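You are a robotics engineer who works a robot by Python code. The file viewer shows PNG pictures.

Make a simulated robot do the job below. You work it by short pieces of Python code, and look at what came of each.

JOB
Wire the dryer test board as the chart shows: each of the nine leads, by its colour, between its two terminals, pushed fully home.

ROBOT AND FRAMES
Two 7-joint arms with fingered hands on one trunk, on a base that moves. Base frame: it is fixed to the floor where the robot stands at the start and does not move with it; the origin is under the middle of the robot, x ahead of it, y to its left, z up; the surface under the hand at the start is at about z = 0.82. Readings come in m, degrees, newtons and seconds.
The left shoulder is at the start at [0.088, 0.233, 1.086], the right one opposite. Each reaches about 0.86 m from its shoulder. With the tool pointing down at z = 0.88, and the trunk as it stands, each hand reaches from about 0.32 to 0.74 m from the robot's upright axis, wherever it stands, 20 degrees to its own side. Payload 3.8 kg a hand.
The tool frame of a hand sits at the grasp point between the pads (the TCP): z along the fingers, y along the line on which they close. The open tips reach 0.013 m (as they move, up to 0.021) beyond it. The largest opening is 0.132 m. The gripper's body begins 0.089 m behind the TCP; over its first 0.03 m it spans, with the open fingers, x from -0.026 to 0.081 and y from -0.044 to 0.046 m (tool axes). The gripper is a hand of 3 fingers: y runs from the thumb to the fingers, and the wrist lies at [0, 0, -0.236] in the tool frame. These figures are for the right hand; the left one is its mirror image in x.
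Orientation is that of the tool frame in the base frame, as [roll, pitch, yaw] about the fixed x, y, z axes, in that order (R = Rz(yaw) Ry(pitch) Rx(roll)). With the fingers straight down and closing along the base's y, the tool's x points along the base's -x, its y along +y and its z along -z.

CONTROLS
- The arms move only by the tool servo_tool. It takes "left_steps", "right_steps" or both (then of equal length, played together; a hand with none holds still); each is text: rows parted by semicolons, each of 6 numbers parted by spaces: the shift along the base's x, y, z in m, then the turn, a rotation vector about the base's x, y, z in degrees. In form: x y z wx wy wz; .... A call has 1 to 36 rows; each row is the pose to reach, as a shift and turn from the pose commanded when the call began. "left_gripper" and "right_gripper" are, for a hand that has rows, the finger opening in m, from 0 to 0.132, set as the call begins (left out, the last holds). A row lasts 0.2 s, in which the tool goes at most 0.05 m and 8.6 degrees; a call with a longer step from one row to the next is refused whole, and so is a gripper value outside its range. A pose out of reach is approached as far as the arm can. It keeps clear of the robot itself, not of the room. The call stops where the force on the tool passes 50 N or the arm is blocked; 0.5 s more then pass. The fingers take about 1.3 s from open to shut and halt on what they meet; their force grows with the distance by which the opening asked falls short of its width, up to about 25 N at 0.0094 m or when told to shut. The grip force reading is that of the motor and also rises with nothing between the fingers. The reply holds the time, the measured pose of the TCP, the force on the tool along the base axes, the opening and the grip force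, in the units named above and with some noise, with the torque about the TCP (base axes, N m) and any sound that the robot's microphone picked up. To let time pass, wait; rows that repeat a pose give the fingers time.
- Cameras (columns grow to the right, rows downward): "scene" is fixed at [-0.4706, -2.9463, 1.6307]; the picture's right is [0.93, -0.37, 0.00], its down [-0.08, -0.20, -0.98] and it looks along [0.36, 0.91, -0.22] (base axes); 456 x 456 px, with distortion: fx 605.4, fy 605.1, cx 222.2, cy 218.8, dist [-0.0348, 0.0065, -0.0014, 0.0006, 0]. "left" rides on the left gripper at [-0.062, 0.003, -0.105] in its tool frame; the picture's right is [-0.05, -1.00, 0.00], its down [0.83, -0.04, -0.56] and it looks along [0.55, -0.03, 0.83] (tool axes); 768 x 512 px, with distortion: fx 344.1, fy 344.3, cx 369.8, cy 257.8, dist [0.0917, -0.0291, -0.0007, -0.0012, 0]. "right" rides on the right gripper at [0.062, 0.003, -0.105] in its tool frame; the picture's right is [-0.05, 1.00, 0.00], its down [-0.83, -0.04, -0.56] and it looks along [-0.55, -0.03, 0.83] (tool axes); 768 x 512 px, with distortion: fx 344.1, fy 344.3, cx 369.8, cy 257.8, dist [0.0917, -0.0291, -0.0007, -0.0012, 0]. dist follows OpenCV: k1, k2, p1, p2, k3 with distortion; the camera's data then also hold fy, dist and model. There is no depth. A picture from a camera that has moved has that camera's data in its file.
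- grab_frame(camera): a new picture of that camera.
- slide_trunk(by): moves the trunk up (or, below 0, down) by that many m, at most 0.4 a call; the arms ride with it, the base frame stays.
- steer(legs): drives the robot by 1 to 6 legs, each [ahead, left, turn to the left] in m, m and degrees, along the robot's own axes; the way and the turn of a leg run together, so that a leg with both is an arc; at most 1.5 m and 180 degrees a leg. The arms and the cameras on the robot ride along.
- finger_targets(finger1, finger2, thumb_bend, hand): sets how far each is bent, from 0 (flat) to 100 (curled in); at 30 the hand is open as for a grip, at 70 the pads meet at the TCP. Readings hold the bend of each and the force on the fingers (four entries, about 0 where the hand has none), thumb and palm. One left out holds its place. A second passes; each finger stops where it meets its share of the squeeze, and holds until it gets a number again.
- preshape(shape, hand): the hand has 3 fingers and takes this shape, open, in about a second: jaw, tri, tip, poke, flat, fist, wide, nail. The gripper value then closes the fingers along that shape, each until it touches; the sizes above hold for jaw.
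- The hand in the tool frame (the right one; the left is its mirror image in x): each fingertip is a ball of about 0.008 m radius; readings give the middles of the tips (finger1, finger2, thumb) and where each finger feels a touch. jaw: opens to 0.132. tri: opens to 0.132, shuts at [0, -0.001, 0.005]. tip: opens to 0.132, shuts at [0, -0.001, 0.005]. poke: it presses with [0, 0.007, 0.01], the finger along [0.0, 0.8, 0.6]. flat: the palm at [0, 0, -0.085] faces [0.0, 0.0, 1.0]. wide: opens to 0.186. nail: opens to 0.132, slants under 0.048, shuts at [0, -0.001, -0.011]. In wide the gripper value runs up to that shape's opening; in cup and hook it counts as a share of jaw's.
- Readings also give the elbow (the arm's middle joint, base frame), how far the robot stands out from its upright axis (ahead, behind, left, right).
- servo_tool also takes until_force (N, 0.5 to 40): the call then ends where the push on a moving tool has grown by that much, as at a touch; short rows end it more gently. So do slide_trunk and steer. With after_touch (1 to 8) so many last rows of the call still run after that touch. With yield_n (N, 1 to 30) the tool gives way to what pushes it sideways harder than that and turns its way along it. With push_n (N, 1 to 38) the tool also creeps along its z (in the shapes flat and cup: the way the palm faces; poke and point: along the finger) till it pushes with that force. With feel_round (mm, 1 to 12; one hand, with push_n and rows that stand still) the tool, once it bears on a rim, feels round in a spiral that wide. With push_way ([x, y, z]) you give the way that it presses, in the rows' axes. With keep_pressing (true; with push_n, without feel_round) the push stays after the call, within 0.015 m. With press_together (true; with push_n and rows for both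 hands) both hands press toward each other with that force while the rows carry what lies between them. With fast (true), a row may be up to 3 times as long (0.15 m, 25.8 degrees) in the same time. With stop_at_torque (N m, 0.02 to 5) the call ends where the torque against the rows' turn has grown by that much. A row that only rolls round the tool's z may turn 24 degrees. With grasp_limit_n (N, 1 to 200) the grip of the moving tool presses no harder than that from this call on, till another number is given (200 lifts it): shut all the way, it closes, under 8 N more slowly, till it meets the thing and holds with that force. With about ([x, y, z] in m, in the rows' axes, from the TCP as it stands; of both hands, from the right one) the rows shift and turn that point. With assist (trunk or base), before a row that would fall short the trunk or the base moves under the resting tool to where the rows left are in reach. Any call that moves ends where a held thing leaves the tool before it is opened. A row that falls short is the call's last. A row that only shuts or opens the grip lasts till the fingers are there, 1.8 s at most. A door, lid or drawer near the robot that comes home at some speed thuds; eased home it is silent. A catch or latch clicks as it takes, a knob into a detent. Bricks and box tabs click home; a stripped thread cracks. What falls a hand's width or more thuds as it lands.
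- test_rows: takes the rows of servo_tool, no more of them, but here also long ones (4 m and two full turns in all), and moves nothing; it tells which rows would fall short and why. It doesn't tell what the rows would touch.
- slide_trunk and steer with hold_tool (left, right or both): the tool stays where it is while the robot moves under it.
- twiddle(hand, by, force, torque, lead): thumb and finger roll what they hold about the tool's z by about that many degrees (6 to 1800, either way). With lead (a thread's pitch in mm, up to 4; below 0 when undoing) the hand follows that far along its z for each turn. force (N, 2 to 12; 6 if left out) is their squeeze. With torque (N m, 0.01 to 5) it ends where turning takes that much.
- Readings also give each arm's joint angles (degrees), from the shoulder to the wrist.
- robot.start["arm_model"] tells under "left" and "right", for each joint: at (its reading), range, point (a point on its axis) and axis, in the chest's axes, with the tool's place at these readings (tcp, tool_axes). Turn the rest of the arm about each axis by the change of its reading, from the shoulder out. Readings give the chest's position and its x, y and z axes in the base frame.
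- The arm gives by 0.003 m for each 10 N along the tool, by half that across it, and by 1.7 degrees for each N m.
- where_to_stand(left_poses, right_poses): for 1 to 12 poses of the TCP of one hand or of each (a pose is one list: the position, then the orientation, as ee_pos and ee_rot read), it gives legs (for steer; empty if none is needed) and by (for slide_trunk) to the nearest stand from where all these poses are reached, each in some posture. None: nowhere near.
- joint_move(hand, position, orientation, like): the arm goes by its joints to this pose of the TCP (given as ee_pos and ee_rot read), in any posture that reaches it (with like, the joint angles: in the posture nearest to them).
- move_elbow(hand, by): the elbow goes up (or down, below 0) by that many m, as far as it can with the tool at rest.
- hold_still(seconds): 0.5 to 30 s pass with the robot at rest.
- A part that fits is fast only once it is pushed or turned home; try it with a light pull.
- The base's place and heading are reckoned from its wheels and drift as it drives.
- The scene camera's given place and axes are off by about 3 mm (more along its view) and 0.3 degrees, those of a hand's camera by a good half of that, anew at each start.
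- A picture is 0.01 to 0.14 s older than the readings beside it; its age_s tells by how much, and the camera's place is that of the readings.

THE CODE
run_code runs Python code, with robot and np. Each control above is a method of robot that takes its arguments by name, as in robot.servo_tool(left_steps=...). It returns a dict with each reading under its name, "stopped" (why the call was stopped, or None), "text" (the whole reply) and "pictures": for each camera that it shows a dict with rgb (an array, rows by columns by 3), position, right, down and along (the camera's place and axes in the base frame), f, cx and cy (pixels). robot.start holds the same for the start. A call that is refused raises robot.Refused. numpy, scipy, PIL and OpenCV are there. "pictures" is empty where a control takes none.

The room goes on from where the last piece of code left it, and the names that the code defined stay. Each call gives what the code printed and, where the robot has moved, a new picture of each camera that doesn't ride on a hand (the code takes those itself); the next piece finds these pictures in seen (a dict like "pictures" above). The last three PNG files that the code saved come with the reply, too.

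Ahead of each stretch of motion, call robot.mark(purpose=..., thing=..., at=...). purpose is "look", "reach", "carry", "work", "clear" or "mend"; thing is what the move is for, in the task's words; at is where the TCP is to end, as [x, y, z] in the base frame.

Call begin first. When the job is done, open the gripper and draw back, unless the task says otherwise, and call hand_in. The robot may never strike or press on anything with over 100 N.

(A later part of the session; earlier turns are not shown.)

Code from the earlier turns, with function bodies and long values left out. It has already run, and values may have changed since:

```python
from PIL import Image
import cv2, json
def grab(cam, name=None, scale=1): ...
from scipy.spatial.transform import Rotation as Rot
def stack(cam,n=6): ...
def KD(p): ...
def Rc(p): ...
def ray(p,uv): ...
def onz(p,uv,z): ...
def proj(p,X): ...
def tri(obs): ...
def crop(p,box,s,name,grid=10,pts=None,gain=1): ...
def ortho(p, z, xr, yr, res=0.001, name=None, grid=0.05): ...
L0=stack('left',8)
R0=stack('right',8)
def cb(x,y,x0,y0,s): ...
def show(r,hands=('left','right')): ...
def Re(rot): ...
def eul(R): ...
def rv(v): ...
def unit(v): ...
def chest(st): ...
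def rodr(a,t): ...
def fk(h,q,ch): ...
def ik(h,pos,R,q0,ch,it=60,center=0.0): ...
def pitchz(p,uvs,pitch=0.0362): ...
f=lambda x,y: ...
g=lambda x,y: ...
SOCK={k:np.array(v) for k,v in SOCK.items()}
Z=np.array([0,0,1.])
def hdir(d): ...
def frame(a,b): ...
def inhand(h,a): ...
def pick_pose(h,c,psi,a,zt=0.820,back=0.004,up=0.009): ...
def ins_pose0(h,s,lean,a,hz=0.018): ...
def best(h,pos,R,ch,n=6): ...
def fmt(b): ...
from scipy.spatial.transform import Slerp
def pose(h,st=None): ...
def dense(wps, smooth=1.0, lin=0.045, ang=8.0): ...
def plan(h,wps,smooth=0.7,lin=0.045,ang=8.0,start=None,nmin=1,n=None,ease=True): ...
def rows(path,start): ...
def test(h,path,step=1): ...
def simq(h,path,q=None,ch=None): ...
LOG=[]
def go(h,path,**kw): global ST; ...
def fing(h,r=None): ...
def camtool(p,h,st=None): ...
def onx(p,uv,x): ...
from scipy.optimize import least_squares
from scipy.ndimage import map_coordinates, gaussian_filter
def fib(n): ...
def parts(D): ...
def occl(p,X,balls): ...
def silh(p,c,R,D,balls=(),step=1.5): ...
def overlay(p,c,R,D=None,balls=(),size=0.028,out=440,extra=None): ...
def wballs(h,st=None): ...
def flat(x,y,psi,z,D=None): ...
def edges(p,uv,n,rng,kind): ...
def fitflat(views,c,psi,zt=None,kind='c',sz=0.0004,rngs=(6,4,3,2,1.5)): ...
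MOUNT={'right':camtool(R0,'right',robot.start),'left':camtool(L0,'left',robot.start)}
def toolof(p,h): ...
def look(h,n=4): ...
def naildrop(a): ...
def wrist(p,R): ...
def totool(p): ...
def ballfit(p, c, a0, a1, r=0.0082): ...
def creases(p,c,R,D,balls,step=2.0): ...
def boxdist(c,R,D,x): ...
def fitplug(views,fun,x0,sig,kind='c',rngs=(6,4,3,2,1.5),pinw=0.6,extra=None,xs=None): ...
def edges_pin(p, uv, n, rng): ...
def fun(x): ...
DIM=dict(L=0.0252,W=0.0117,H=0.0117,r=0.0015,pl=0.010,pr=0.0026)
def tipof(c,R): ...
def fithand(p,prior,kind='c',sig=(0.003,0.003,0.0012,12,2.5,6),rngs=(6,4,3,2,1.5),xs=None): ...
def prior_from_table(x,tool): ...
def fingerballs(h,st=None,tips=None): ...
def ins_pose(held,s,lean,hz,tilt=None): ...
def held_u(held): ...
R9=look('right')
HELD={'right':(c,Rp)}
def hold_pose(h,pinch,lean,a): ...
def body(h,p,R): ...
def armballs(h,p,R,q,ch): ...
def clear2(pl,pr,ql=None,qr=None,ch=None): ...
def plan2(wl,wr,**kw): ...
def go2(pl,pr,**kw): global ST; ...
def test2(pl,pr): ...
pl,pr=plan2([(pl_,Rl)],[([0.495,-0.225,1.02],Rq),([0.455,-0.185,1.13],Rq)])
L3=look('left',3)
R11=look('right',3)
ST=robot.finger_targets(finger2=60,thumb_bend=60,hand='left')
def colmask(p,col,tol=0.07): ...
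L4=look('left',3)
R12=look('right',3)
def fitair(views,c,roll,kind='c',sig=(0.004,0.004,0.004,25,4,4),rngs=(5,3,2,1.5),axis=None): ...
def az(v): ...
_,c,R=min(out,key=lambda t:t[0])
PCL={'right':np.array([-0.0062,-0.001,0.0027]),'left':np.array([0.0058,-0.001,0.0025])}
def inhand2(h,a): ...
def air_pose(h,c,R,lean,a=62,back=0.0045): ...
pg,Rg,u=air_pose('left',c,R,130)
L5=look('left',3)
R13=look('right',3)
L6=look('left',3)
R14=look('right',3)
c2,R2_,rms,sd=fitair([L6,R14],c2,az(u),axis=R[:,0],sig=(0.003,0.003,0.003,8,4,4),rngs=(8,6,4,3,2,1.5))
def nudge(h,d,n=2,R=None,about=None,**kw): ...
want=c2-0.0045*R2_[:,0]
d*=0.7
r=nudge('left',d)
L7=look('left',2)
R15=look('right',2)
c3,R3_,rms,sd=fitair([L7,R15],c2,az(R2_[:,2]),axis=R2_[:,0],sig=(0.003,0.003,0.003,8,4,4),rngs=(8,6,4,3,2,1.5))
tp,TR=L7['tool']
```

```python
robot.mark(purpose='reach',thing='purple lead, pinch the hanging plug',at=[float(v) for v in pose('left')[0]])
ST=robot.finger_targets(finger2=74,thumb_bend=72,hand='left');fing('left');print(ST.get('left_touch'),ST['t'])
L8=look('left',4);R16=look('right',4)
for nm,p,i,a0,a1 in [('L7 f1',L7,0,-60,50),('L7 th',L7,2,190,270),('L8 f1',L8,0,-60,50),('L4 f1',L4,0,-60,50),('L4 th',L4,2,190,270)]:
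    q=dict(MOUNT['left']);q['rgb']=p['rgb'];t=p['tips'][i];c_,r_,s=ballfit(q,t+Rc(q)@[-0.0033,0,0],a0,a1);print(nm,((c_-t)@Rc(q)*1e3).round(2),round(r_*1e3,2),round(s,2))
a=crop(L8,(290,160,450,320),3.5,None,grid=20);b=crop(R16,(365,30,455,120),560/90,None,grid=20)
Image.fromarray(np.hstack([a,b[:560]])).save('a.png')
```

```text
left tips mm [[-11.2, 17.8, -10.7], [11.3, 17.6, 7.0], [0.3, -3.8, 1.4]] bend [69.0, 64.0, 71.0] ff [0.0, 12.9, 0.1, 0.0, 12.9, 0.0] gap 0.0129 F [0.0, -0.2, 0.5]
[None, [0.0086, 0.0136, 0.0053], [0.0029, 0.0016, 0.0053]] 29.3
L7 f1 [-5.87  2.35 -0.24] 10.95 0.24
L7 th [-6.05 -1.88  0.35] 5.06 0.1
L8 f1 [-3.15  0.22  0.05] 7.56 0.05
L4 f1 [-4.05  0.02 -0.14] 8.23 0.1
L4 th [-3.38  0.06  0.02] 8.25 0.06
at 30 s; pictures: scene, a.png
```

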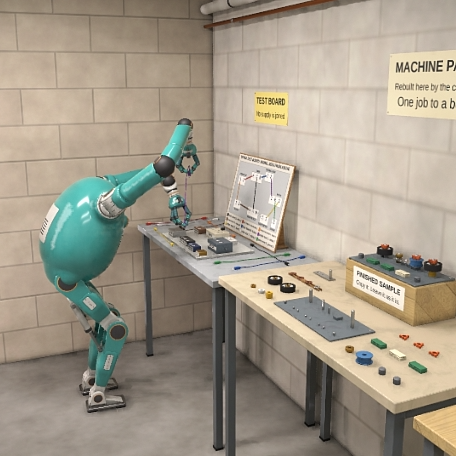

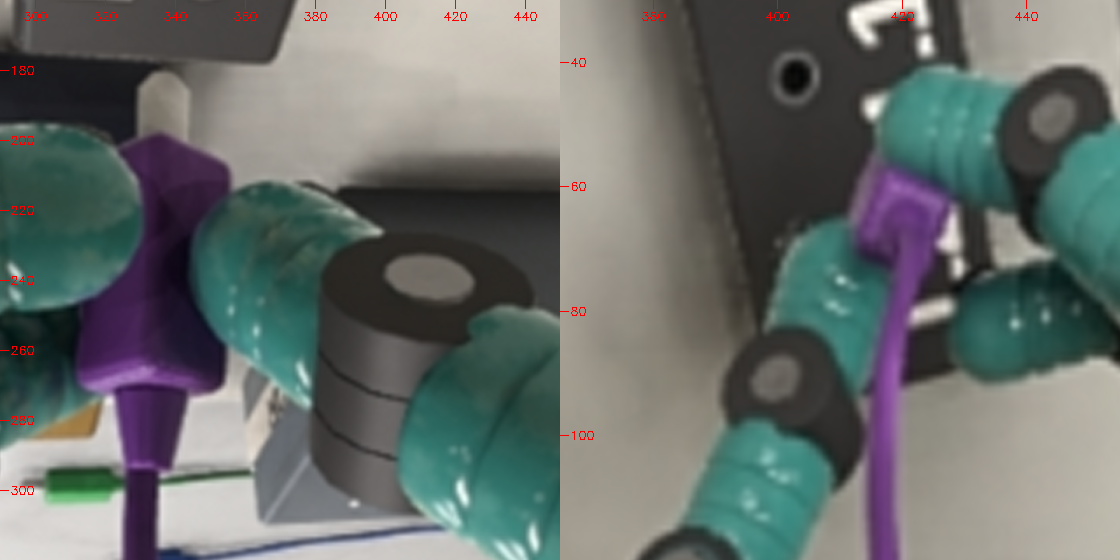

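```python
def findsock(p,X,rad=0.006,res=0.0002):
    n=int((rad+0.007)/res);g=np.arange(-n,n+1)*res;GX,GY=np.meshgrid(g,g,indexing='ij')
    uv=proj(p,np.c_[X[0]+GX.ravel(),X[1]+GY.ravel(),np.full(GX.size,X[2])]).astype(np.float32)
    I=cv2.remap(p['rgb'].astype(np.float32),uv[:,0].reshape(GX.shape),uv[:,1].reshape(GX.shape),cv2.INTER_CUBIC,borderMode=cv2.BORDER_REPLICATE)
    I=np.log(np.clip(I@[0.3,0.59,0.11],0,None)+25);I=gaussian_filter(I,1.2);gx,gy=np.gradient(I)
    m=int(0.005/res);k=np.arange(-m,m+1)*res;KX,KY=np.meshgrid(k,k,indexing='ij');KR=np.hypot(KX,KY)+1e-9;best=None
    for r0 in (0.0028,0.0032,0.0036,0.004,0.0044):
        w=np.exp(-0.5*((KR-r0)/0.00025)**2);S=[]
        for q in range(6):
            ws=w*np.clip(np.cos(np.arctan2(KY,KX)-q*np.pi/3),0,None)**4;ws/=ws.sum()
            S.append(cv2.filter2D(gx,-1,ws*KX/KR)+cv2.filter2D(gy,-1,ws*KY/KR))
        S=np.array(S)
        for sg in (1,-1):
            s=np.sqrt(np.clip(sg*S,0,None)).mean(0)**2;s=np.minimum(s,3*np.clip(sg*S,0,None).min(0));s[np.hypot(GX,GY)>rad]=0;i,j=np.unravel_index(s.argmax(),s.shape)
            if best is None or s[i,j]>best[0]:
                di=0.5*(s[i-1,j]-s[i+1,j])/(s[i-1,j]-2*s[i,j]+s[i+1,j]-1e-12);dj=0.5*(s[i,j-1]-s[i,j+1])/(s[i,j-1]-2*s[i,j]+s[i,j+1]-1e-12)
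                best=(s[i,j],np.array([X[0]+g[i]+np.clip(di,-1,1)*res,X[1]+g[j]+np.clip(dj,-1,1)*res,X[2]]),r0*sg)
    return best
def sockobs(p,rad=0.007,minel=22):
    o={}
    for k,X in SOCK.items():
        if k in USED: continue
        uv=proj(p,X);d=X-p['position']
        if not(10<uv[0]<758 and 10<uv[1]<502) or np.degrees(np.arcsin(-d[2]/np.linalg.norm(d)))<minel: continue
        if occl(p,X[None],[(c,r+0.002) for c,r in p.get('balls',[])])[0]: continue
        s,Y,r0=findsock(p,X,rad)
        if s>0.012:o[k]=(proj(p,Y),round(s,3),r0,Y)
    return o
USED=set()
R0['hand']='right';L0['hand']='left'
VIEWS=[R0,L0,R9,R11,R12,R14,L3,L4,L6,L8]
print(onz(R11,(353,127),0.86),onz(R12,(337,188),0.86),onz(R12,(345,205),0.86))
tiles=[]
for i,p in enumerate(VIEWS):
    p['obs']=sockobs(p);print(i,{k:(v[1],((v[3]-SOCK[k])[:2]*1e3).round(1).tolist()) for k,v in p['obs'].items()})
    for k,v in p['obs'].items():
        u=v[0];t=crop(p,(round(u[0])-14,round(u[1])-14,round(u[0])+14,round(u[1])+14),3,None,grid=0,pts=u);cv2.putText(t,'%d %s'%(i,k),(2,12),0,0.4,(255,255,0),1);tiles.append(t)
while len(tiles)%16:tiles.append(tiles[0]*0)
Image.fromarray(np.vstack([np.hstack(tiles[i:i+16]) for i in range(0,len(tiles),16)])).save('a.png')
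```

```text
[0.6041 0.0485 0.86  ] [0.6026 0.0463 0.86  ] [0.6012 0.0824 0.86  ]
0 {'H1': (np.float64(0.108), [0.8, -0.6]), 'H2': (np.float64(0.113), [0.8, -0.8]), 'L2': (np.float64(0.105), [0.7, -0.5]), 'L1': (np.float64(0.098), [0.6, -0.4]), 'N': (np.float64(0.082), [0.5, -0.4]), 'D1': (np.float64(0.088), [0.5, -0.4]), 'D2': (np.float64(0.098), [0.4, -0.3]), 'G': (np.float64(0.111), [0.0, -0.3]), 'M1': (np.float64(0.083), [0.6, -0.2]), 'ME': (np.float64(0.068), [0.8, -0.1]), 'M2': (np.float64(0.072), [1.0, -0.3]), 'F1': (np.float64(0.099), [0.3, 0.1]), 'F2': (np.float64(0.093), [0.4, 0.1]), 'TA': (np.float64(0.101), [-0.1, -0.3]), 'TC': (np.float64(0.09), [-0.1, 0.0]), 'TB': (np.float64(0.089), [0.2, -0.2])}
1 {'H1': (np.float64(0.148), [-1.1, 1.0]), 'H2': (np.float64(0.15), [-1.0, 0.5]), 'L2': (np.float64(0.063), [-0.6, 0.3]), 'L1': (np.float64(0.036), [-0.3, 0.4]), 'N': (np.float64(0.074), [-0.4, 0.3]), 'D1': (np.float64(0.064), [-0.3, 0.2]), 'D2': (np.float64(0.028), [-0.1, 0.2])}
2 {'D1': (np.float64(0.161), [-0.4, 3.2]), 'D2': (np.float64(0.197), [-0.5, 2.7]), 'M1': (np.float64(0.129), [2.0, 3.3]), 'ME': (np.float64(0.178), [2.2, 2.7]), 'F1': (np.float64(0.101), [3.5, 5.9]), 'F2': (np.float64(0.114), [3.7, 5.4])}
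3 {'H1': (np.float64(0.067), [-0.3, -2.6]), 'H2': (np.float64(0.078), [-0.5, -2.4]), 'TA': (np.float64(0.112), [-1.9, -1.4]), 'TC': (np.float64(0.114), [-1.6, -0.9]), 'TB': (np.float64(0.126), [-1.4, -0.8])}
4 {'H2': (np.float64(0.068), [0.3, -2.8]), 'L2': (np.float64(0.013), [-2.6, -2.9]), 'L1': (np.float64(0.118), [-0.0, -1.2]), 'F1': (np.float64(0.137), [-1.0, -0.6]), 'TA': (np.float64(0.105), [-1.0, -1.4]), 'TC': (np.float64(0.113), [-1.0, -1.0]), 'TB': (np.float64(0.119), [-0.8, -1.3])}
5 {'L2': (np.float64(0.017), [2.3, 2.7]), 'L1': (np.float64(0.123), [-0.0, -1.2]), 'F1': (np.float64(0.136), [-1.0, -0.3]), 'TA': (np.float64(0.103), [-1.0, -1.3]), 'TC': (np.float64(0.109), [-1.0, -0.8]), 'TB': (np.float64(0.12), [-0.7, -0.9])}
6 {'L2': (np.float64(0.128), [-1.8, -1.9]), 'L1': (np.float64(0.098), [-1.7, -1.9]), 'N': (np.float64(0.078), [-2.0, -2.1]), 'G': (np.float64(0.029), [-2.9, -2.3]), 'F1': (np.float64(0.071), [0.5, -3.6]), 'F2': (np.float64(0.058), [0.2, -4.0]), 'TB': (np.float64(0.081), [-0.9, -1.3])}
7 {'L2': (np.float64(0.129), [-1.7, -1.9]), 'L1': (np.float64(0.098), [-1.7, -1.9]), 'N': (np.float64(0.078), [-1.9, -2.1]), 'G': (np.float64(0.028), [-2.8, -2.3]), 'F1': (np.float64(0.071), [0.6, -3.6]), 'F2': (np.float64(0.058), [0.4, -4.1]), 'TB': (np.float64(0.085), [-0.8, -1.3])}
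8 {'L1': (np.float64(0.202), [-1.3, -3.9]), 'N': (np.float64(0.172), [-1.4, -4.8]), 'F1': (np.float64(0.053), [3.5, -5.9]), 'F2': (np.float64(0.027), [3.1, -6.1]), 'TB': (np.float64(0.097), [3.0, -3.7])}
9 {'L1': (np.float64(0.19), [-2.0, -3.7]), 'N': (np.float64(0.157), [-2.1, -4.6]), 'F1': (np.float64(0.039), [3.5, -5.9]), 'TB': (np.float64(0.093), [3.2, -3.8])}
at 30 s; pictures: a.png
```

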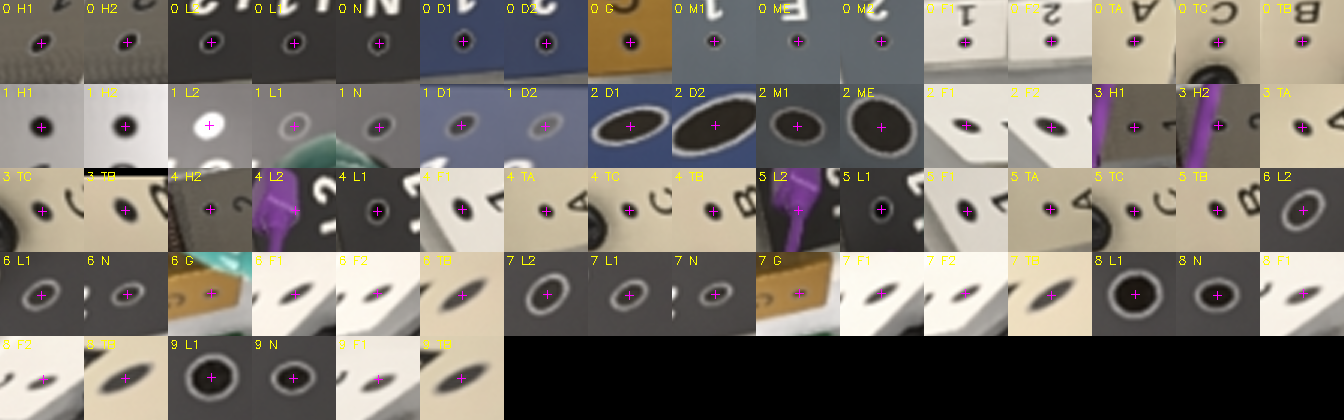

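```python
SOCK['S1']=np.array([0.6015,0.083,0.86]);SOCK['S2']=np.array([0.6026,0.047,0.86])
COMP=[['H1','H2'],['L2','L1','N'],['D1','D2'],['G'],['M1','ME','M2'],['F1','F2'],['TA','TC','TB'],['S1','S2']]
def adj(p,dt,dr,wt=np.zeros(3),wr=np.zeros(3)):
    q=dict(p);R=Rc(p);R2=rv(wr)@R@rv(dr);q['position']=p['position']+R@dt+wt;q['right'],q['down'],q['along']=R2.T;return q
for p in VIEWS: p['obs']={k:v for k,v in sockobs(p).items() if v[1]>0.025}
def ba(views,sv=0.0007):
    nv=len(views);s0=np.array([SOCK[c[0]] for c in COMP]).ravel()
    def unpack(x):
        S={};d=np.array([np.sin(np.radians(x[24])),-np.cos(np.radians(x[24])),0])*x[25]*1e-3
        for i,c in enumerate(COMP):
            for j,k in enumerate(c):S[k]=s0[3*i:3*i+3]+x[3*i:3*i+3]*1e-3+j*d
        return S,{'right':x[26:32],'left':x[32:38]},x[38:].reshape(nv,6)
    def res(x):
        S,M,V=unpack(x);o=[]
        for p,v in zip(views,V):
            m=M[p['hand']];q=adj(p,m[:3]*1e-3,m[3:],v[:3]*1e-3,v[3:]);ks=list(p['obs'])
            if ks:o.append(((proj(q,np.array([S[k] for k in ks]))-np.array([p['obs'][k][0] for k in ks]))/0.25).ravel())
            o.append(v/np.r_[[sv*1e3]*3,[0.08]*3])
        for h in M:o.append(M[h]/[1.8,1.8,1.8,0.18,0.18,0.18])
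        o.append([(M['left'][0]-2.8)/0.8,(M['left'][1]+0.1)/0.8,(M['right'][0]+1)/0.8,(M['right'][1]+0.5)/0.8,(x[25]-36)/0.3]);o.append(x[:24]/10)
        return np.concatenate(o)
    x0=np.zeros(38+6*nv);x0[24]=1.9;x0[25]=36
    so=least_squares(res,x0,loss='soft_l1');return unpack(so.x)+(so.x[24:26],np.sqrt(np.mean(so.fun**2)))
S,M,V,yp,rms=ba(VIEWS);print(yp,rms,M);print(V.round(2))
for c_ in COMP:print(c_[0],S[c_[0]])
```

```text
[ 1.8553 35.9966] 0.4086796462525047 {'right': array([-0.2464, -0.1995, -0.5161, -0.2007,  0.0089, -0.0696]), 'left': array([ 2.6949, -0.317 ,  1.6291, -0.0288,  0.1479,  0.058 ])}
[[ 0.11  0.45 -0.56  0.02  0.01 -0.01]
 [-0.02 -0.03  0.17 -0.02  0.01 -0.03]
 [-0.51  0.22 -0.58  0.01  0.02  0.03]
 [ 0.33 -0.06  0.76  0.03 -0.05 -0.01]
 [ 0.01 -0.1   0.31 -0.   -0.01  0.01]
 [ 0.01 -0.2   0.28 -0.   -0.01 -0.01]
 [ 0.05 -0.31  0.35  0.01 -0.02  0.02]
 [ 0.05 -0.31  0.34  0.01 -0.01  0.02]
 [-0.54  0.54 -0.66 -0.02 -0.   -0.02]
 [ 0.39 -0.06 -0.99 -0.01  0.04  0.02]]
H1 [0.4689 0.0727 0.867 ]
L2 [ 0.4641 -0.0892  0.8586]
D1 [ 0.4588 -0.2325  0.8585]
G [ 0.4626 -0.3455  0.8522]
M1 [ 0.5702 -0.271   0.8826]
F1 [ 0.6726 -0.1806  0.8542]
TA [ 0.6479 -0.0433  0.8727]
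S1 [0.6034 0.0867 0.8594]
at 30 s; pictures: none, as the robot has not moved
```

```python
SOCK.update(S);CAL=M
MOUNT0={h:dict(MOUNT[h]) for h in MOUNT}
for h,d in (('left',[0.8,0.2,0]),('right',[-0.75,-0.35,0.9])): MOUNT[h]['position']=MOUNT0[h]['position']+Rc(MOUNT0[h])@np.array(d)*1e-3
CAMT={h:adj(MOUNT[h],CAL[h][:3]*1e-3,CAL[h][3:]) for h in MOUNT};FOFF={h:np.zeros(3) for h in MOUNT}
def finish(raw,h):
    p=adj(raw,CAL[h][:3]*1e-3,CAL[h][3:]);p['raw']={k:raw[k] for k in('position','right','down','along')}
    p['tool']=toolof(raw,h);p['tips']=np.array(ST[h+'_fingertips']);p['hand']=h
    p['balls']=[(p['tool'][0]+p['tool'][1]@c,r) for c,r in fingerballs(h)]
    return p
def look(h,n=3):
    p=finish(stack(h,n),h);SEEN[h]=p['tool'];return p
SEEN={}
def totool(p):
    q=dict(CAMT[p['hand']]);q['rgb']=p['rgb'];q['balls']=fingerballs(p['hand'],tips=p['tips']);q['tips']=p['tips'];return q
def both(n=3):
    a,b=look('left',n),look('right',n);B=a['balls']+b['balls'];a['balls']=B;b['balls']=B;return a,b
def fitheld(h,views,prior,kind='c',sig=(0.003,0.003,0.002,15,4,6),rngs=(6,4,3,2,1.5),xs=None,phys=True):
    own=views[0];tp,TR=own['tool'];c0_,R0_=prior;n=len(views)-1
    tips=[tp+TR@t for t in own['tips'][1:]]
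    def F(x): return tp+TR@(c0_+R0_@x[:3]),TR@R0_@rv(x[3:6]),DIM
    def extra(c,R,D):
        a,b=[R.T@(t-c)*1e3 for t in tips]
        if abs(a[1]-b[1])<abs(a[2]-b[2]): a,b=a[[0,2,1]],b[[0,2,1]]
        return [(a[1]+b[1])/1.0,(a[0]-b[0])/2.0,(a[2]-b[2])/3.0]
    x,rms,sd=fitplug([(p,p['balls']) for p in views],F,np.zeros(6),sig,kind,rngs,pinw=0.8,xs=xs,extra=extra if phys else None)
    c,R,_=F(x);ct,Rt=TR.T@(c-tp),TR.T@R
    print(h,'held: d',(x[:3]*1e3).round(1),x[3:6].round(1),'rms %.2f'%rms,'balls',[(Rt.T@(t-ct)*1e3).round(1).tolist() for t in own['tips'][1:]],'axis',R[:,0].round(3))
    return (ct,Rt),rms
def world(held,p): return p['tool'][0]+p['tool'][1]@held[0],p['tool'][1]@held[1]
def pinch_prior(h,tips,axis_t,back=0.0045,up=0.0):
    n=unit(tips[1]-tips[2]);a=unit(axis_t-n*(n@axis_t));u=np.cross(a,n)
    if u@CAMT[h]['position']<0:u=-u
    return (tips[1]+tips[2])/2+back*a-up*u,frame(a,np.cross(u,a))
L8,R16=both(4)
pri=pinch_prior('left',L8['tips'],L8['tool'][1].T@R3_[:,0])
HELD['left'],_=fitheld('left',[L8,R16],pri)
HELD['right'],_=fitheld('right',[R16],HELD['right'],sig=(0.002,0.002,0.001,5,2,3))
Image.fromarray(np.hstack([overlay(p,*world(HELD[h],o),None,p['balls'],out=420) for p,h,o in ((L8,'left',L8),(R16,'left',L8),(R16,'right',R16))])).save('a.png')
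```

```text
left held: d [-2.5  1.6  2.6] [-7.  -3.  -5.8] rms 0.64 balls [[-3.2, 10.7, -1.2], [-0.8, -13.7, -4.2]] axis [ 0.092  0.203 -0.975]
right held: d [-0.1  1.  -0.3] [ 1.1 -0.9 -0.3] rms 0.45 balls [[-5.7, -12.1, 4.4], [-5.0, 11.8, 3.9]] axis [-0.189 -0.317 -0.929]
at 30 s; pictures: a.png
```

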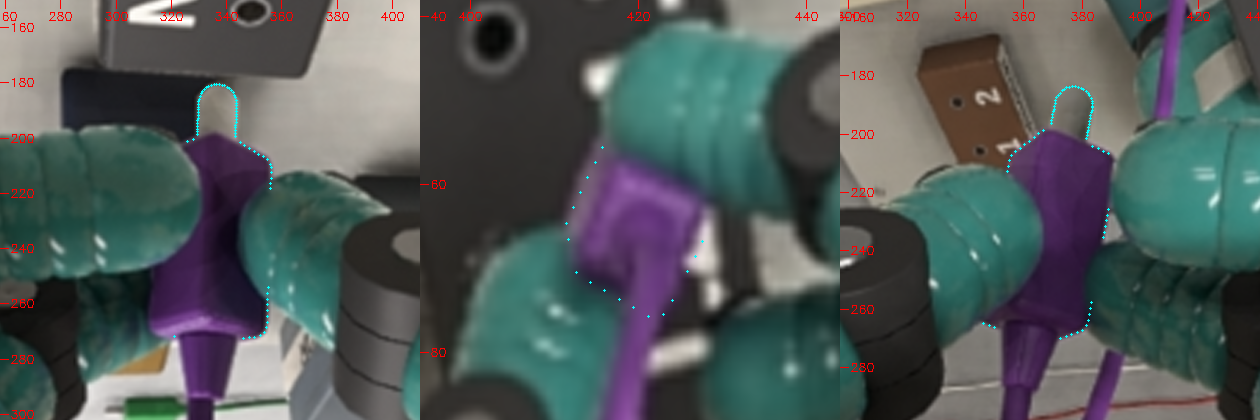

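```python
c,R=world(HELD['left'],L8);print('rear centre in right view',proj(R16,c-R[:,0]*DIM['L']/2))
def lowest(h,held,tips=None):
    c,R=held;fr=c+R[:,0]*DIM['L']/2
    B=fingerballs(h,tips=tips);return [round(float(min(-(b-fr)@R[:,0]-r for b,r in B[10*i:10*i+10]))*1e3,1) for i in range(3)],round(float(-(CAMT[h]['position']-fr)@R[:,0])*1e3)
print('finger clearance over plug face',lowest('left',HELD['left']),lowest('right',HELD['right']))
def ins_pose(h,s,lean,hz,held=None):
    # lean: azimuth on which the hand lies
    c,Rp=held or HELD[h];a=Rp[:,0];u=unit(-Z+a*a[2])
    R=frame(-Z,hdir(lean))@frame(a,u).T
    return s+hz*Z-R@tipof(c,Rp),R
def leanof(h):
    p,R=pose(h);return az(-R[:,2]),np.degrees(np.arccos(-R[2,2]))
print(leanof('left'),leanof('right'))
for lr in (-115,-125):
    ph,Rh=ins_pose('right',SOCK['F2'],lr,0.018)
    pw,Rw=ins_pose('left',np.array([0.545,-0.19,0.97]),135,0)
    p0,Rq=pose('right');Rm=Slerp([0,1],Rot.from_matrix([Rq,Rh]))([0.5]).as_matrix()
    pl,pr=plan2([(pw,Rw)],[([0.60,-0.27,1.08],Rm[0]),(ph+[0,0,0.04],Rh),(ph,Rh)])
    print(len(pl),simq('left',pl),simq('right',pr),clear2(pl,pr),test2(pl,pr),'cam',ph+Rh@CAMT['right']['position'])
    q=adj(CAMT['left'],np.zeros(3),np.zeros(3));print('F2 in left view',proj(q,Rw.T@(SOCK['F2']-pw)),[round(np.linalg.norm(a[0]-b[0]),2) for a,b in zip(pl,pr)])
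```

```text
rear centre in right view [420.5947  66.9831]
finger clearance over plug face ([6.5, 7.4, 5.0], 55) ([4.3, 9.9, 9.2], 62)
(np.float64(117.67112051676618), np.float64(30.96380052715799)) (np.float64(-121.91207852427077), np.float64(17.055422625298718))
11 {'q': array([ 123.,   30.,  -69.,   92., -111.,   68.,  137.]), 'err': np.float64(0.0), 'margin': 34, 'endm': 35, 'dq': 3, 'elbow': array([0.41, 0.22, 1.14])} {'q': array([  91.,   68.,  -53.,   73.,  111.,  -66., -155.]), 'err': np.float64(0.0), 'margin': 15, 'endm': 17, 'dq': 7, 'elbow': array([ 0.32, -0.46,  1.06])} [0.13  0.13  0.129 0.135 0.14  0.132 0.103 0.077 0.065 0.069 0.069] every row is in reach cam [ 0.6392 -0.3355  0.9443]
F2 in left view [446.2864 117.4789] [np.float64(0.26), np.float64(0.24), np.float64(0.22), np.float64(0.2), np.float64(0.19), np.float64(0.17), np.float64(0.15), np.float64(0.14), np.float64(0.14), np.float64(0.15), np.float64(0.16)]
11 {'q': array([ 123.,   30.,  -69.,   92., -111.,   68.,  137.]), 'err': np.float64(0.0), 'margin': 34, 'endm': 35, 'dq': 3, 'elbow': array([0.41, 0.22, 1.14])} {'q': array([  93.,   73.,  -60.,   81.,  108.,  -57., -140.]), 'err': np.float64(0.0), 'margin': 15, 'endm': 32, 'dq': 7, 'elbow': array([ 0.31, -0.47,  1.08])} [0.13  0.13  0.129 0.135 0.137 0.129 0.098 0.071 0.057 0.058 0.055] every row is in reach cam [ 0.6191 -0.3277  0.9443]
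F2 in left view [446.2864 117.4789] [np.float64(0.26), np.float64(0.24), np.float64(0.22), np.float64(0.2), np.float64(0.19), np.float64(0.17), np.float64(0.15), np.float64(0.14), np.float64(0.14), np.float64(0.15), np.float64(0.16)]
at 30 s; pictures: scene
```

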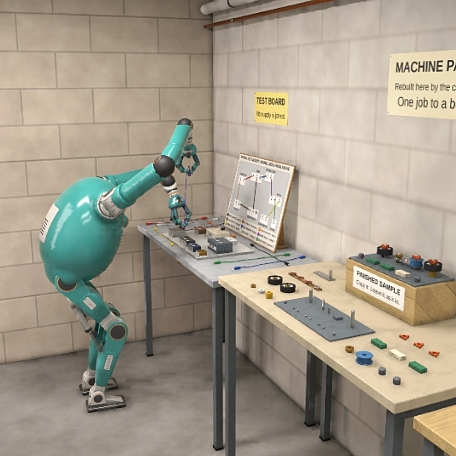

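```python
def cmd_from_robot():
    import re,ast
    t=robot.test_rows(left_steps='0 0 0 0 0 0',right_steps='0 0 0 0 0 0')['text'];o={}
    for h in ('left','right'):
        l=[x for x in t.split('\n') if x.startswith(h+' fingertips')][0];W=np.array(ast.literal_eval(l.split(': ')[-1]))
        R=SEEN[h][1];o[h]=((W-np.array(ST[h+'_fingertips'])@R.T).mean(0),R)
    return o
CMD=cmd_from_robot();print({h:(CMD[h][0],SEEN[h][0]) for h in CMD})
def pose(h,st=None):
    if st is None: return CMD[h][0].copy(),CMD[h][1].copy()
    return np.array(st[h+'_ee_pos'],float),Re(st[h+'_ee_rot'])
def plan(h,wps,smooth=0.7,lin=0.045,ang=8.0,start=None,nmin=1,n=None,ease=True):
    wps=[start or pose(h)]+[(np.array(p,float),R) for p,R in wps]
    P,Q=dense(wps,smooth,lin,ang);RQ=Rot.from_quat(Q)
    d=np.maximum(np.linalg.norm(np.diff(P,axis=0),axis=1)/lin,np.degrees((RQ[1:]*RQ[:-1].inv()).magnitude())/ang)+1e-9
    s=np.r_[0,np.cumsum(d)];L=s[-1]
    def W(m):
        w=np.ones(m)
        if ease and m>=4: w[0]=0.6;w[-3:]=np.minimum(w[-3:],[0.7,0.35,0.1])
        elif ease and m==3: w[:]=[1,0.8,0.25]
        elif ease and m==2: w[:]=[1,0.4]
        return w
    m=n or nmin
    while W(m).sum()<L:m+=1
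    w=W(m);u=np.minimum(np.cumsum(w)/w.sum()*L,L)
    Pi=np.array([np.interp(u,s,P[:,i]) for i in range(3)]).T;Ri=Slerp(s,RQ)(u).as_matrix()
    return list(zip(Pi,Ri))
def move(left=None,right=None,quiet=False,**kw):
    global ST,CMD
    paths={h:p for h,p in (('left',left),('right',right)) if p is not None};n=len(next(iter(paths.values())))
    for i in range(0,n,36):
        r=robot.servo_tool(**{h+'_steps':rows(p[i:i+36],pose(h)) for h,p in paths.items()},**kw);ST=r
        for h,p in paths.items():CMD[h]=p[min(i+36,n)-1]
        if r['stopped'] or 'push_n' in kw:
            if r['stopped']:print('STOPPED',r['stopped'])
            for h in paths: SEEN[h]=pose(h,r)
            c=cmd_from_robot()
            for h in paths: CMD[h]=(c[h][0],CMD[h][1] if np.degrees(Rot.from_matrix(CMD[h][1]@c[h][1].T).magnitude())<2 else c[h][1])
            break
    for h,path in paths.items():
        p,R=pose(h,r);e=p-path[-1][0];ea=np.degrees(Rot.from_matrix(R@path[-1][1].T).magnitude())
        if not quiet:print('t %.1f %s'%(r['t'],h),p,'err',(e*1000).round(1),'%.1f deg'%ea,'F',r[h+'_force'],'ff',r[h+'_finger forces'][1],r[h+'_finger forces'][4],'q',np.round(r[h+'_joint angles']).astype(int))
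    ex=[l for l in r['text'].split('\n') if not l.startswith(('left_','right_','t:','trunk','robot x','stands out','chest','left joints','right joints'))]
    if ex and not r['stopped']:print(ex)
    return r
ph,Rh=ins_pose('right',SOCK['F2'],-118,0.016)
pl,pr=plan2([(pw,Rw)],[([0.60,-0.27,1.08],Rm[0]),(ph+[0,0,0.04],Rh),(ph,Rh)]);print(len(pl),clear2(pl,pr).min())
robot.mark(purpose='carry',thing='purple lead, to fuse 2 and motor 1',at=[float(v) for v in ph])
r=move(pl,pr)
Lv,Rv=both();print({h:((SEEN[h][0]-CMD[h][0])*1e3).round(1) for h in CMD})
Image.fromarray(np.hstack([crop(p,(0,0,768,512),1,None,grid=50,pts=proj(p,SOCK['F2'])) for p in (Lv,Rv)])).save('a.png')
```

```text
{'left': (array([ 0.453 , -0.1206,  0.9349]), array([ 0.4537, -0.1208,  0.9363])), 'right': (array([ 0.4559, -0.1842,  1.2052]), array([ 0.4539, -0.1841,  1.2058]))}
12 0.062
t 32.4 left [ 0.5481 -0.1797  0.9933] err [ 0.1 -0.6 -0.9] 0.5 deg F [-0.1, 1.1, -0.2] ff 13.1 13.2 q [ 126   31  -73   91 -108   65  138]
t 32.4 right [ 0.6693 -0.2247  0.8954] err [ 0.5  1.  -0.9] 0.4 deg F [0.0, -0.8, 0.8] ff 10.2 10.4 q [ 108   74  -84   76  128  -53 -158]
{'left': array([1.3, 0.5, 1. ]), 'right': array([-0.1,  1.1, -1.6])}
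at 32 s; pictures: scene, a.png
```

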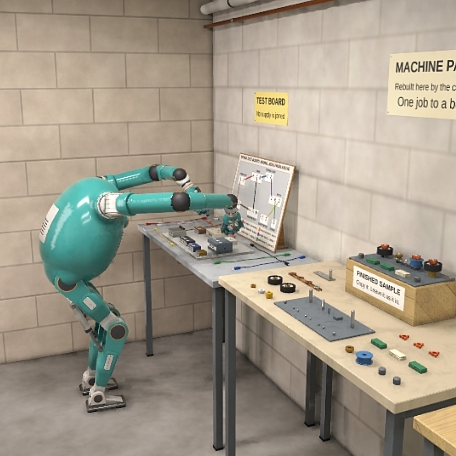

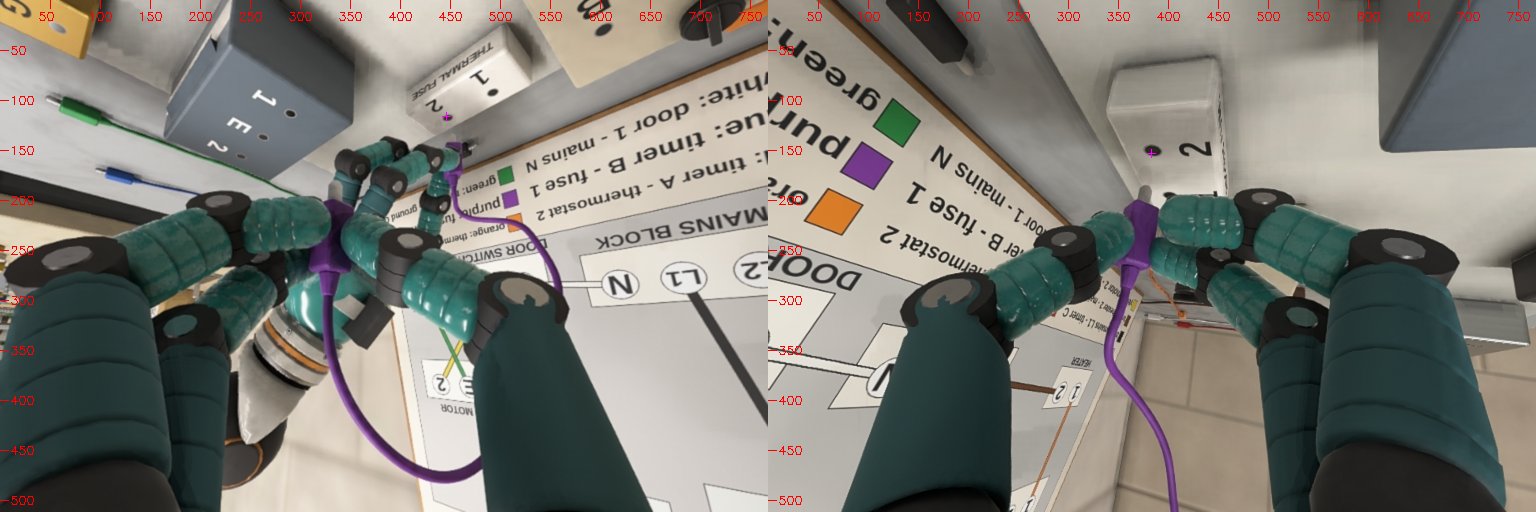

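```python
def register(p,key,verbose=True):
    o={k:v for k,v in sockobs(p,rad=0.004).items() if v[1]>0.03}
    if not o: print('no sockets');return p
    ks=list(o);w=np.array([1/0.15 if k==key else 1/0.6 for k in ks])
    def res(x):
        q=adj(p,np.zeros(3),np.zeros(3),x[:3]*1e-3,x[3:]);return np.r_[((proj(q,np.array([SOCK[k] for k in ks]))-np.array([o[k][0] for k in ks]))*w[:,None]).ravel(),x[:3]/0.9,x[3:]/0.1]
    so=least_squares(res,np.zeros(6),loss='soft_l1');x=so.x;q=adj(p,np.zeros(3),np.zeros(3),x[:3]*1e-3,x[3:]);q['obs']=o
    Rw=rv(x[3:]);q['tool']=(q['position']+Rw@(p['tool'][0]-p['position']),Rw@p['tool'][1])
    if verbose:print(p['hand'],'reg',x[:3].round(1),list(o))
    return q
def measure(h,key,other=True,kind='c',sig=(0.0012,0.0012,0.0012,4,2.5,2.5),out=400,save='a.png',rngs=(4,3,2,1.5)):
    global V1,V2
    a,b=both();own,oth=(a,b) if h=='left' else (b,a)
    V1=register(own,key);views=[V1]
    c,R=world(HELD[h],V1);uv=proj(oth,tipof(c,R));V2=None
    if other and 15<uv[0]<753 and 15<uv[1]<497 and not occl(oth,tipof(c,R)[None],oth['balls'])[0]:
        V2=register(oth,key);views.append(V2)
    HELD[h],rms=fitheld(h,views,HELD[h],kind,sig,rngs)
    c,R=world(HELD[h],V1);off=tipof(c,R)-SOCK[key]
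    print('tip - socket mm',(off*1e3).round(2),'tilt %.1f'%np.degrees(np.arccos(-R[2,0])),'seen-cmd',((V1['tool'][0]-CMD[h][0])*1e3).round(1))
    if save:Image.fromarray(np.hstack([overlay(p,c+[0,0,-0.0],R,None,p['balls'],size=0.036,out=out,extra=proj(p,SOCK[key])) for p in views])).save(save)
    return off,R
off,Rpl=measure('right','F2',out=500)
```

```text
right reg [0.5 0.3 0.8] ['F2']
left reg [-0.4 -0.9 -1. ] ['M1', 'ME', 'M2', 'F1', 'F2', 'TB']
right held: d [ 0.1 -0.5 -0.8] [-0.9  0.5 -0.2] rms 0.44 balls [[-5.8, -11.7, 5.0], [-5.2, 12.1, 4.9]] axis [-0.002  0.013 -1.   ]
tip - socket mm [ 0.68  2.61 15.08] tilt 0.8 seen-cmd [ 0.5  1.4 -0.8]
at 32 s; pictures: a.png
```

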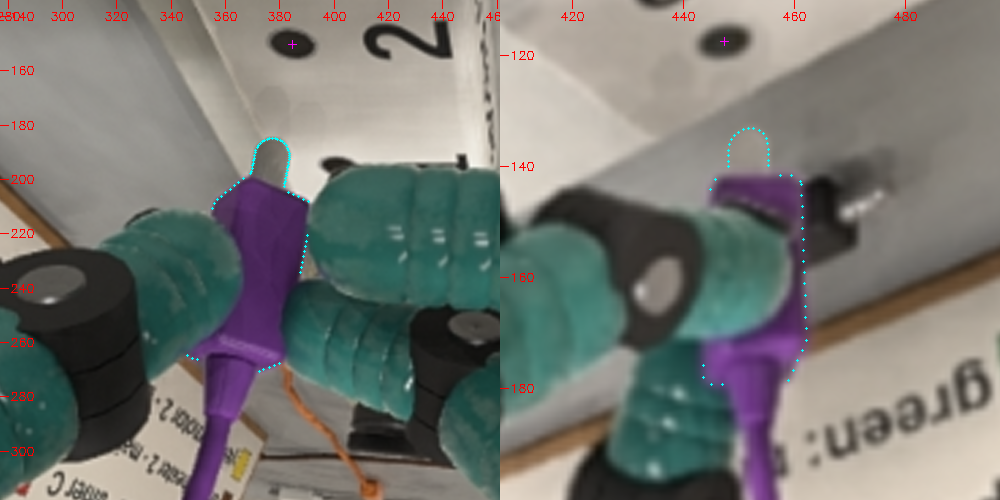

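```python
def fine(h,d,Rpl=None,n=3,**kw):
    # shift the pin tip by d and set the plug upright
    p0,R0_=pose(h);tt=tipof(*HELD[h]);R1_=R0_
    if Rpl is not None:
        ax=np.cross(Rpl[:,0],-Z);s=np.linalg.norm(ax)
        if s>np.radians(1.2):R1_=rv(ax/s*np.degrees(np.arcsin(s)))@R0_
    p1=p0+R0_@tt+np.array(d)-R1_@tt
    return move(**{h:plan(h,[(p1,R1_)],nmin=n,lin=0.012)},**kw)
robot.mark(purpose='work',thing='purple lead, push into fuse 2',at=[float(v) for v in ins_pose('right',SOCK['F2'],-118,-0.010)[0]])
r=fine('right',-off+[0,0.0005,0.003],Rpl)
off,Rpl=measure('right','F2')
```

```text
t 33.2 right [ 0.6703 -0.228   0.8834] err [ 2.1 -0.2 -0.8] 0.4 deg F [0.2, -0.6, -0.5] ff 10.2 10.5 q [ 106   73  -84   75  128  -52 -159]
right reg [0.6 0.1 0.6] ['F2']
left reg [-0.4 -1.  -1. ] ['M1', 'ME', 'M2', 'F1', 'F2', 'TB']
right held: d [ 0.1 -0.1 -0.4] [-0.1 -1.2  0.6] rms 0.54 balls [[-5.9, -11.6, 5.5], [-5.1, 12.3, 5.4]] axis [-0.007 -0.011 -1.   ]
tip - socket mm [ 1.08 -0.18  2.48] tilt 0.8 seen-cmd [ 1.5  0.9 -1.2]
at 33 s; pictures: scene, a.png
```

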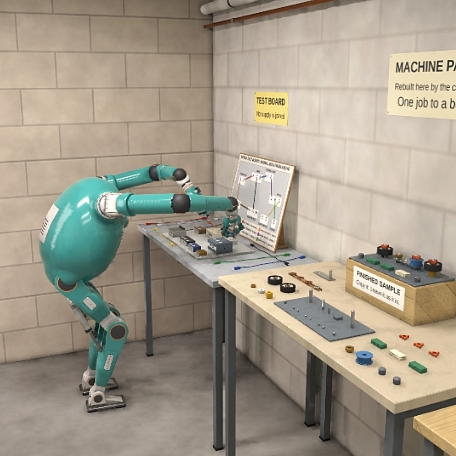

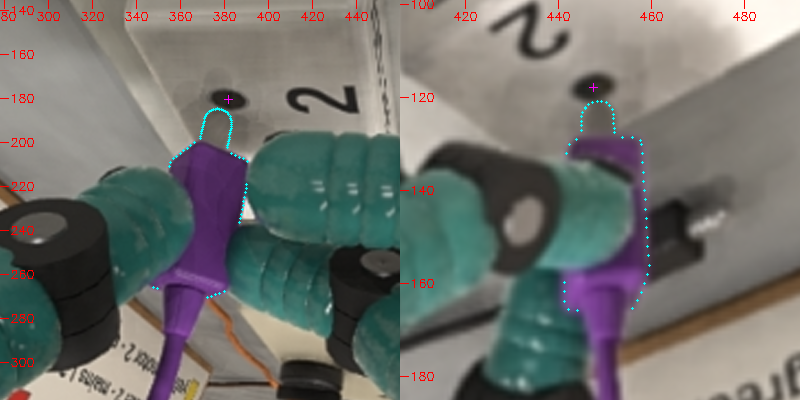

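```python
def push(h,off,depth,until,step=0.0015,**kw):
    p0,R0_=pose(h);lat=np.array([-off[0],-off[1],0]);tot=off[2]+depth
    zs=[min(0.0008,tot)];
    while zs[-1]<tot-1e-6: zs.append(min(zs[-1]+step,tot))
    path=[(p0+lat-z*Z,R0_) for z in zs]
    return move(**{h:path},until_force=until,**kw)
r=push('right',off,0.010,4);fing('right');print(r.get('right_touch'))
USED.add('F2')
def peek(h,key,out=400):
    a,b=both(2);own,oth=(a,b) if h=='left' else (b,a)
    c,R=world(HELD[h],own);print('expected tip - socket',((tipof(c,R)-SOCK[key])*1e3).round(1))
    Image.fromarray(np.hstack([overlay(p,c,R,None,p['balls'],size=0.032,out=out,extra=proj(p,SOCK[key])) for p in (own,oth) if 0<proj(p,c)[0]<768 and 0<proj(p,c)[1]<512])).save('a.png');return own,oth
own,oth=peek('right','F2',500)
```

```text
STOPPED stopped in row 8 (right hand): the force on the tool changed by as much as was asked; the commanded pose now lies on the row's line, as far along as the tool got
t 35.3 right [ 0.669  -0.2269  0.8785] err [1.9 0.7 6.8] 0.4 deg F [0.9, -3.6, 3.2] ff 6.9 9.5 q [ 106   73  -83   76  128  -51 -158]
right tips mm [[11.7, 13.5, -10.7], [-12.4, 6.5, 3.1], [0.0, -14.5, 7.5]] bend [72.0, 71.0, 70.0] ff [0.0, 6.9, 0.1, 0.0, 9.5, 0.1] gap 0.0209 F [0.9, -3.6, 3.2]
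[None, [-0.0088, 0.0013, 0.0033], [-0.0032, -0.0091, 0.0071]]
expected tip - socket [-1.2  0.2 -3.2]
at 37 s; pictures: scene, a.png
```

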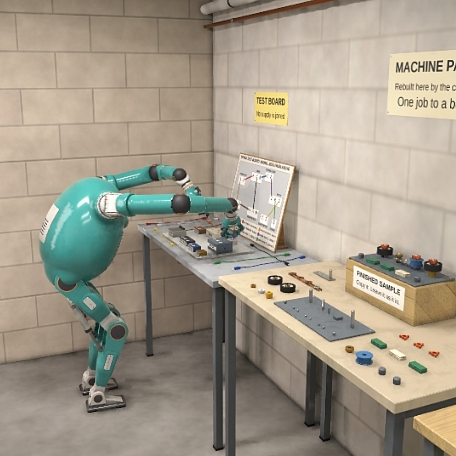

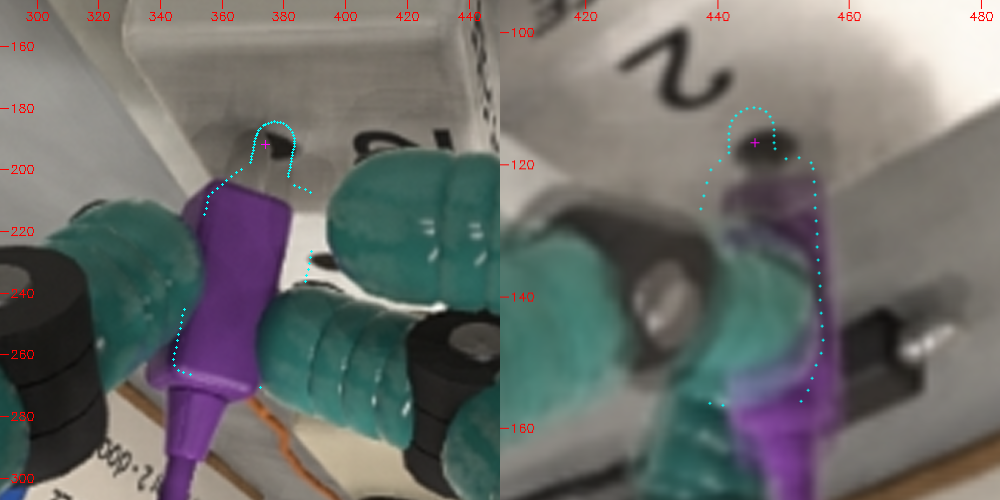

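```python
ST=robot.hold_still(seconds=0.5);fing('right');fing('left');print(ST.get('right_touch'),ST['right_ee_pos'],ST['right_ft_torque'],ST['t'])
a,b=both(3);print(b['tool'][0],CMD['right'][0])
Image.fromarray(np.hstack([crop(b,(320,165,420,295),5.4,None,pts=proj(b,SOCK['F2'])),crop(a,(415,100,485,170),702/70,None,pts=proj(a,SOCK['F2']))[:702]])).save('a.png')
```

```text
right tips mm [[11.7, 15.0, -10.0], [-12.5, 5.1, 2.4], [0.2, -15.7, 3.5]] bend [71.0, 72.0, 65.0] ff [0.8, 10.1, 0.1, 0.1, 10.0, 0.0] gap 0.0202 F [1.4, 1.0, 0.9]
left tips mm [[-11.2, 17.8, -10.7], [12.6, 18.7, 7.3], [-0.4, -0.7, 0.6]] bend [69.0, 63.0, 74.0] ff [0.0, 13.1, 0.0, 0.0, 13.1, 0.0] gap 0.01 F [0.1, 0.6, 0.0]
[[0.0181, 0.0534, -0.0329], [-0.0088, 0.0015, 0.0017], [-0.0032, -0.0105, 0.0039]] [0.6675, -0.2279, 0.8776] [-0.03, 0.06, -0.04] 37.3
[ 0.6675 -0.2267  0.8772] [ 0.6664 -0.2272  0.8765]
at 37 s; pictures: scene, a.png
```

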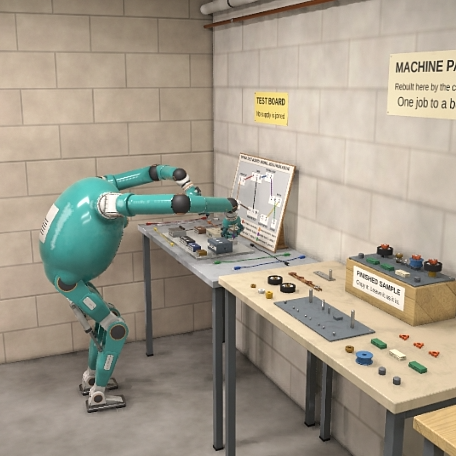

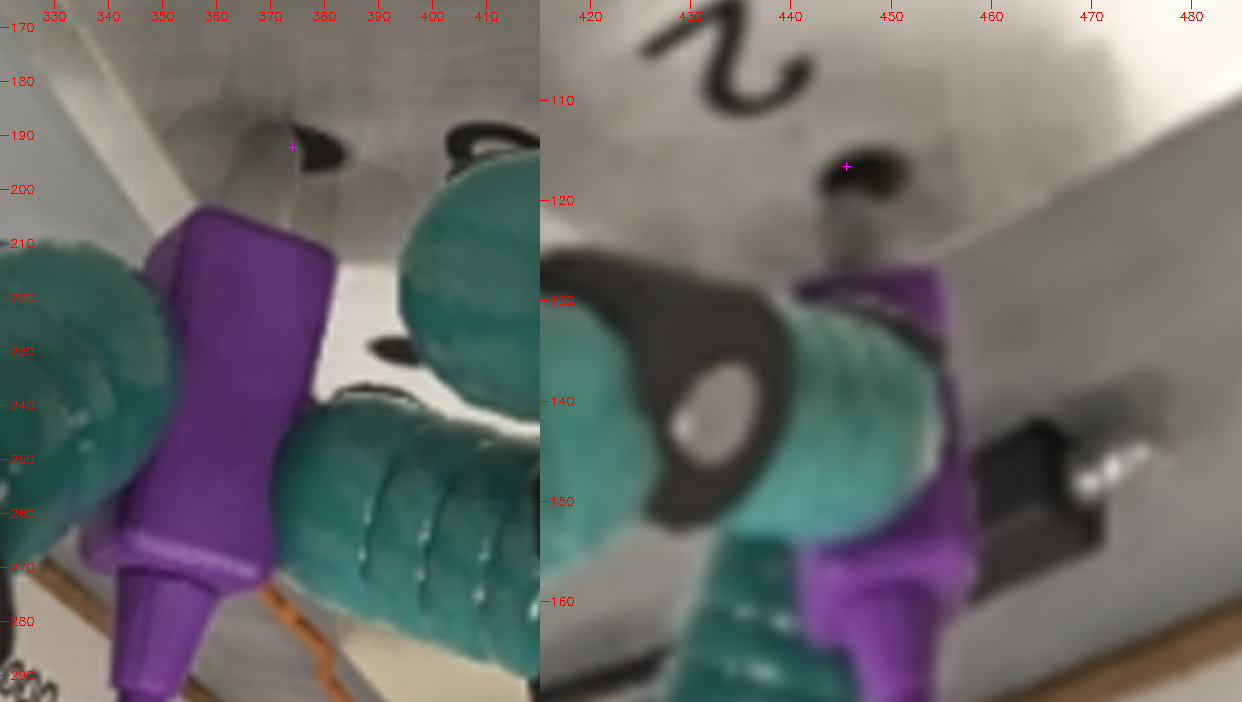

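```python
tp,TR=b['tool'];print('finger1 touch',tp+TR@ST['right_touch'][0])
USED.discard('F2');a_=register(a,'F2');USED.add('F2')
sh=np.array([0.0006,0.0001,0.0006]);b_=adj(b,np.zeros(3),np.zeros(3),sh);b_['tool']=(tp+sh,TR)
print('socket seen by right',onz(b_,(376,192.3),SOCK['F2'][2])-SOCK['F2'])
old=HELD['right'];pri=pinch_prior('right',b['tips'],old[1][:,0],0.0055,0.005)
new,_=fitheld('right',[b_,a_],pri,sig=(0.003,0.002,0.003,10,6,6),rngs=(8,6,4,3,2,1.5))
c,R=world(new,b_);print('tip - socket',(tipof(c,R)-SOCK['F2'])*1e3,'in-hand change',old[1].T@(new[0]-old[0])*1e3,np.degrees(Rot.from_matrix(old[1].T@new[1]).as_rotvec()))
print('motor back edge',[onz(R0,cb(x,y,280,190,5),0.8826) for x,y in ((578,408),(155,437),(558,132),(97,170))])
Image.fromarray(np.hstack([overlay(p,c,R,None,p['balls'],out=450,extra=proj(p,SOCK['F2'])) for p in (b_,a_)])).save('a.png')
```

```text
finger1 touch [ 0.6059 -0.2479  0.8813]
left reg [-0.5 -1.  -1. ] ['M1', 'ME', 'M2', 'F1', 'F2', 'TB']
socket seen by right [0.0001 0.0011 0.    ]
right held: d [-2.3  0.3  1.4] [ 1.1 -3.4  9.3] rms 0.53 balls [[-4.9, -11.7, 4.1], [-1.0, 12.3, 3.5]] axis [-0.049 -0.057 -0.997]
tip - socket [ 1.3247 -2.8284  0.2278] in-hand change [-2.9027  3.3375 -0.3507] [-5.0839 -3.5281 -0.1734]
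motor back edge [array([ 0.6018, -0.2491,  0.8826]), array([ 0.6053, -0.3621,  0.8826]), array([ 0.5202, -0.253 ,  0.8826]), array([ 0.5247, -0.364 ,  0.8826])]
at 37 s; pictures: a.png
```

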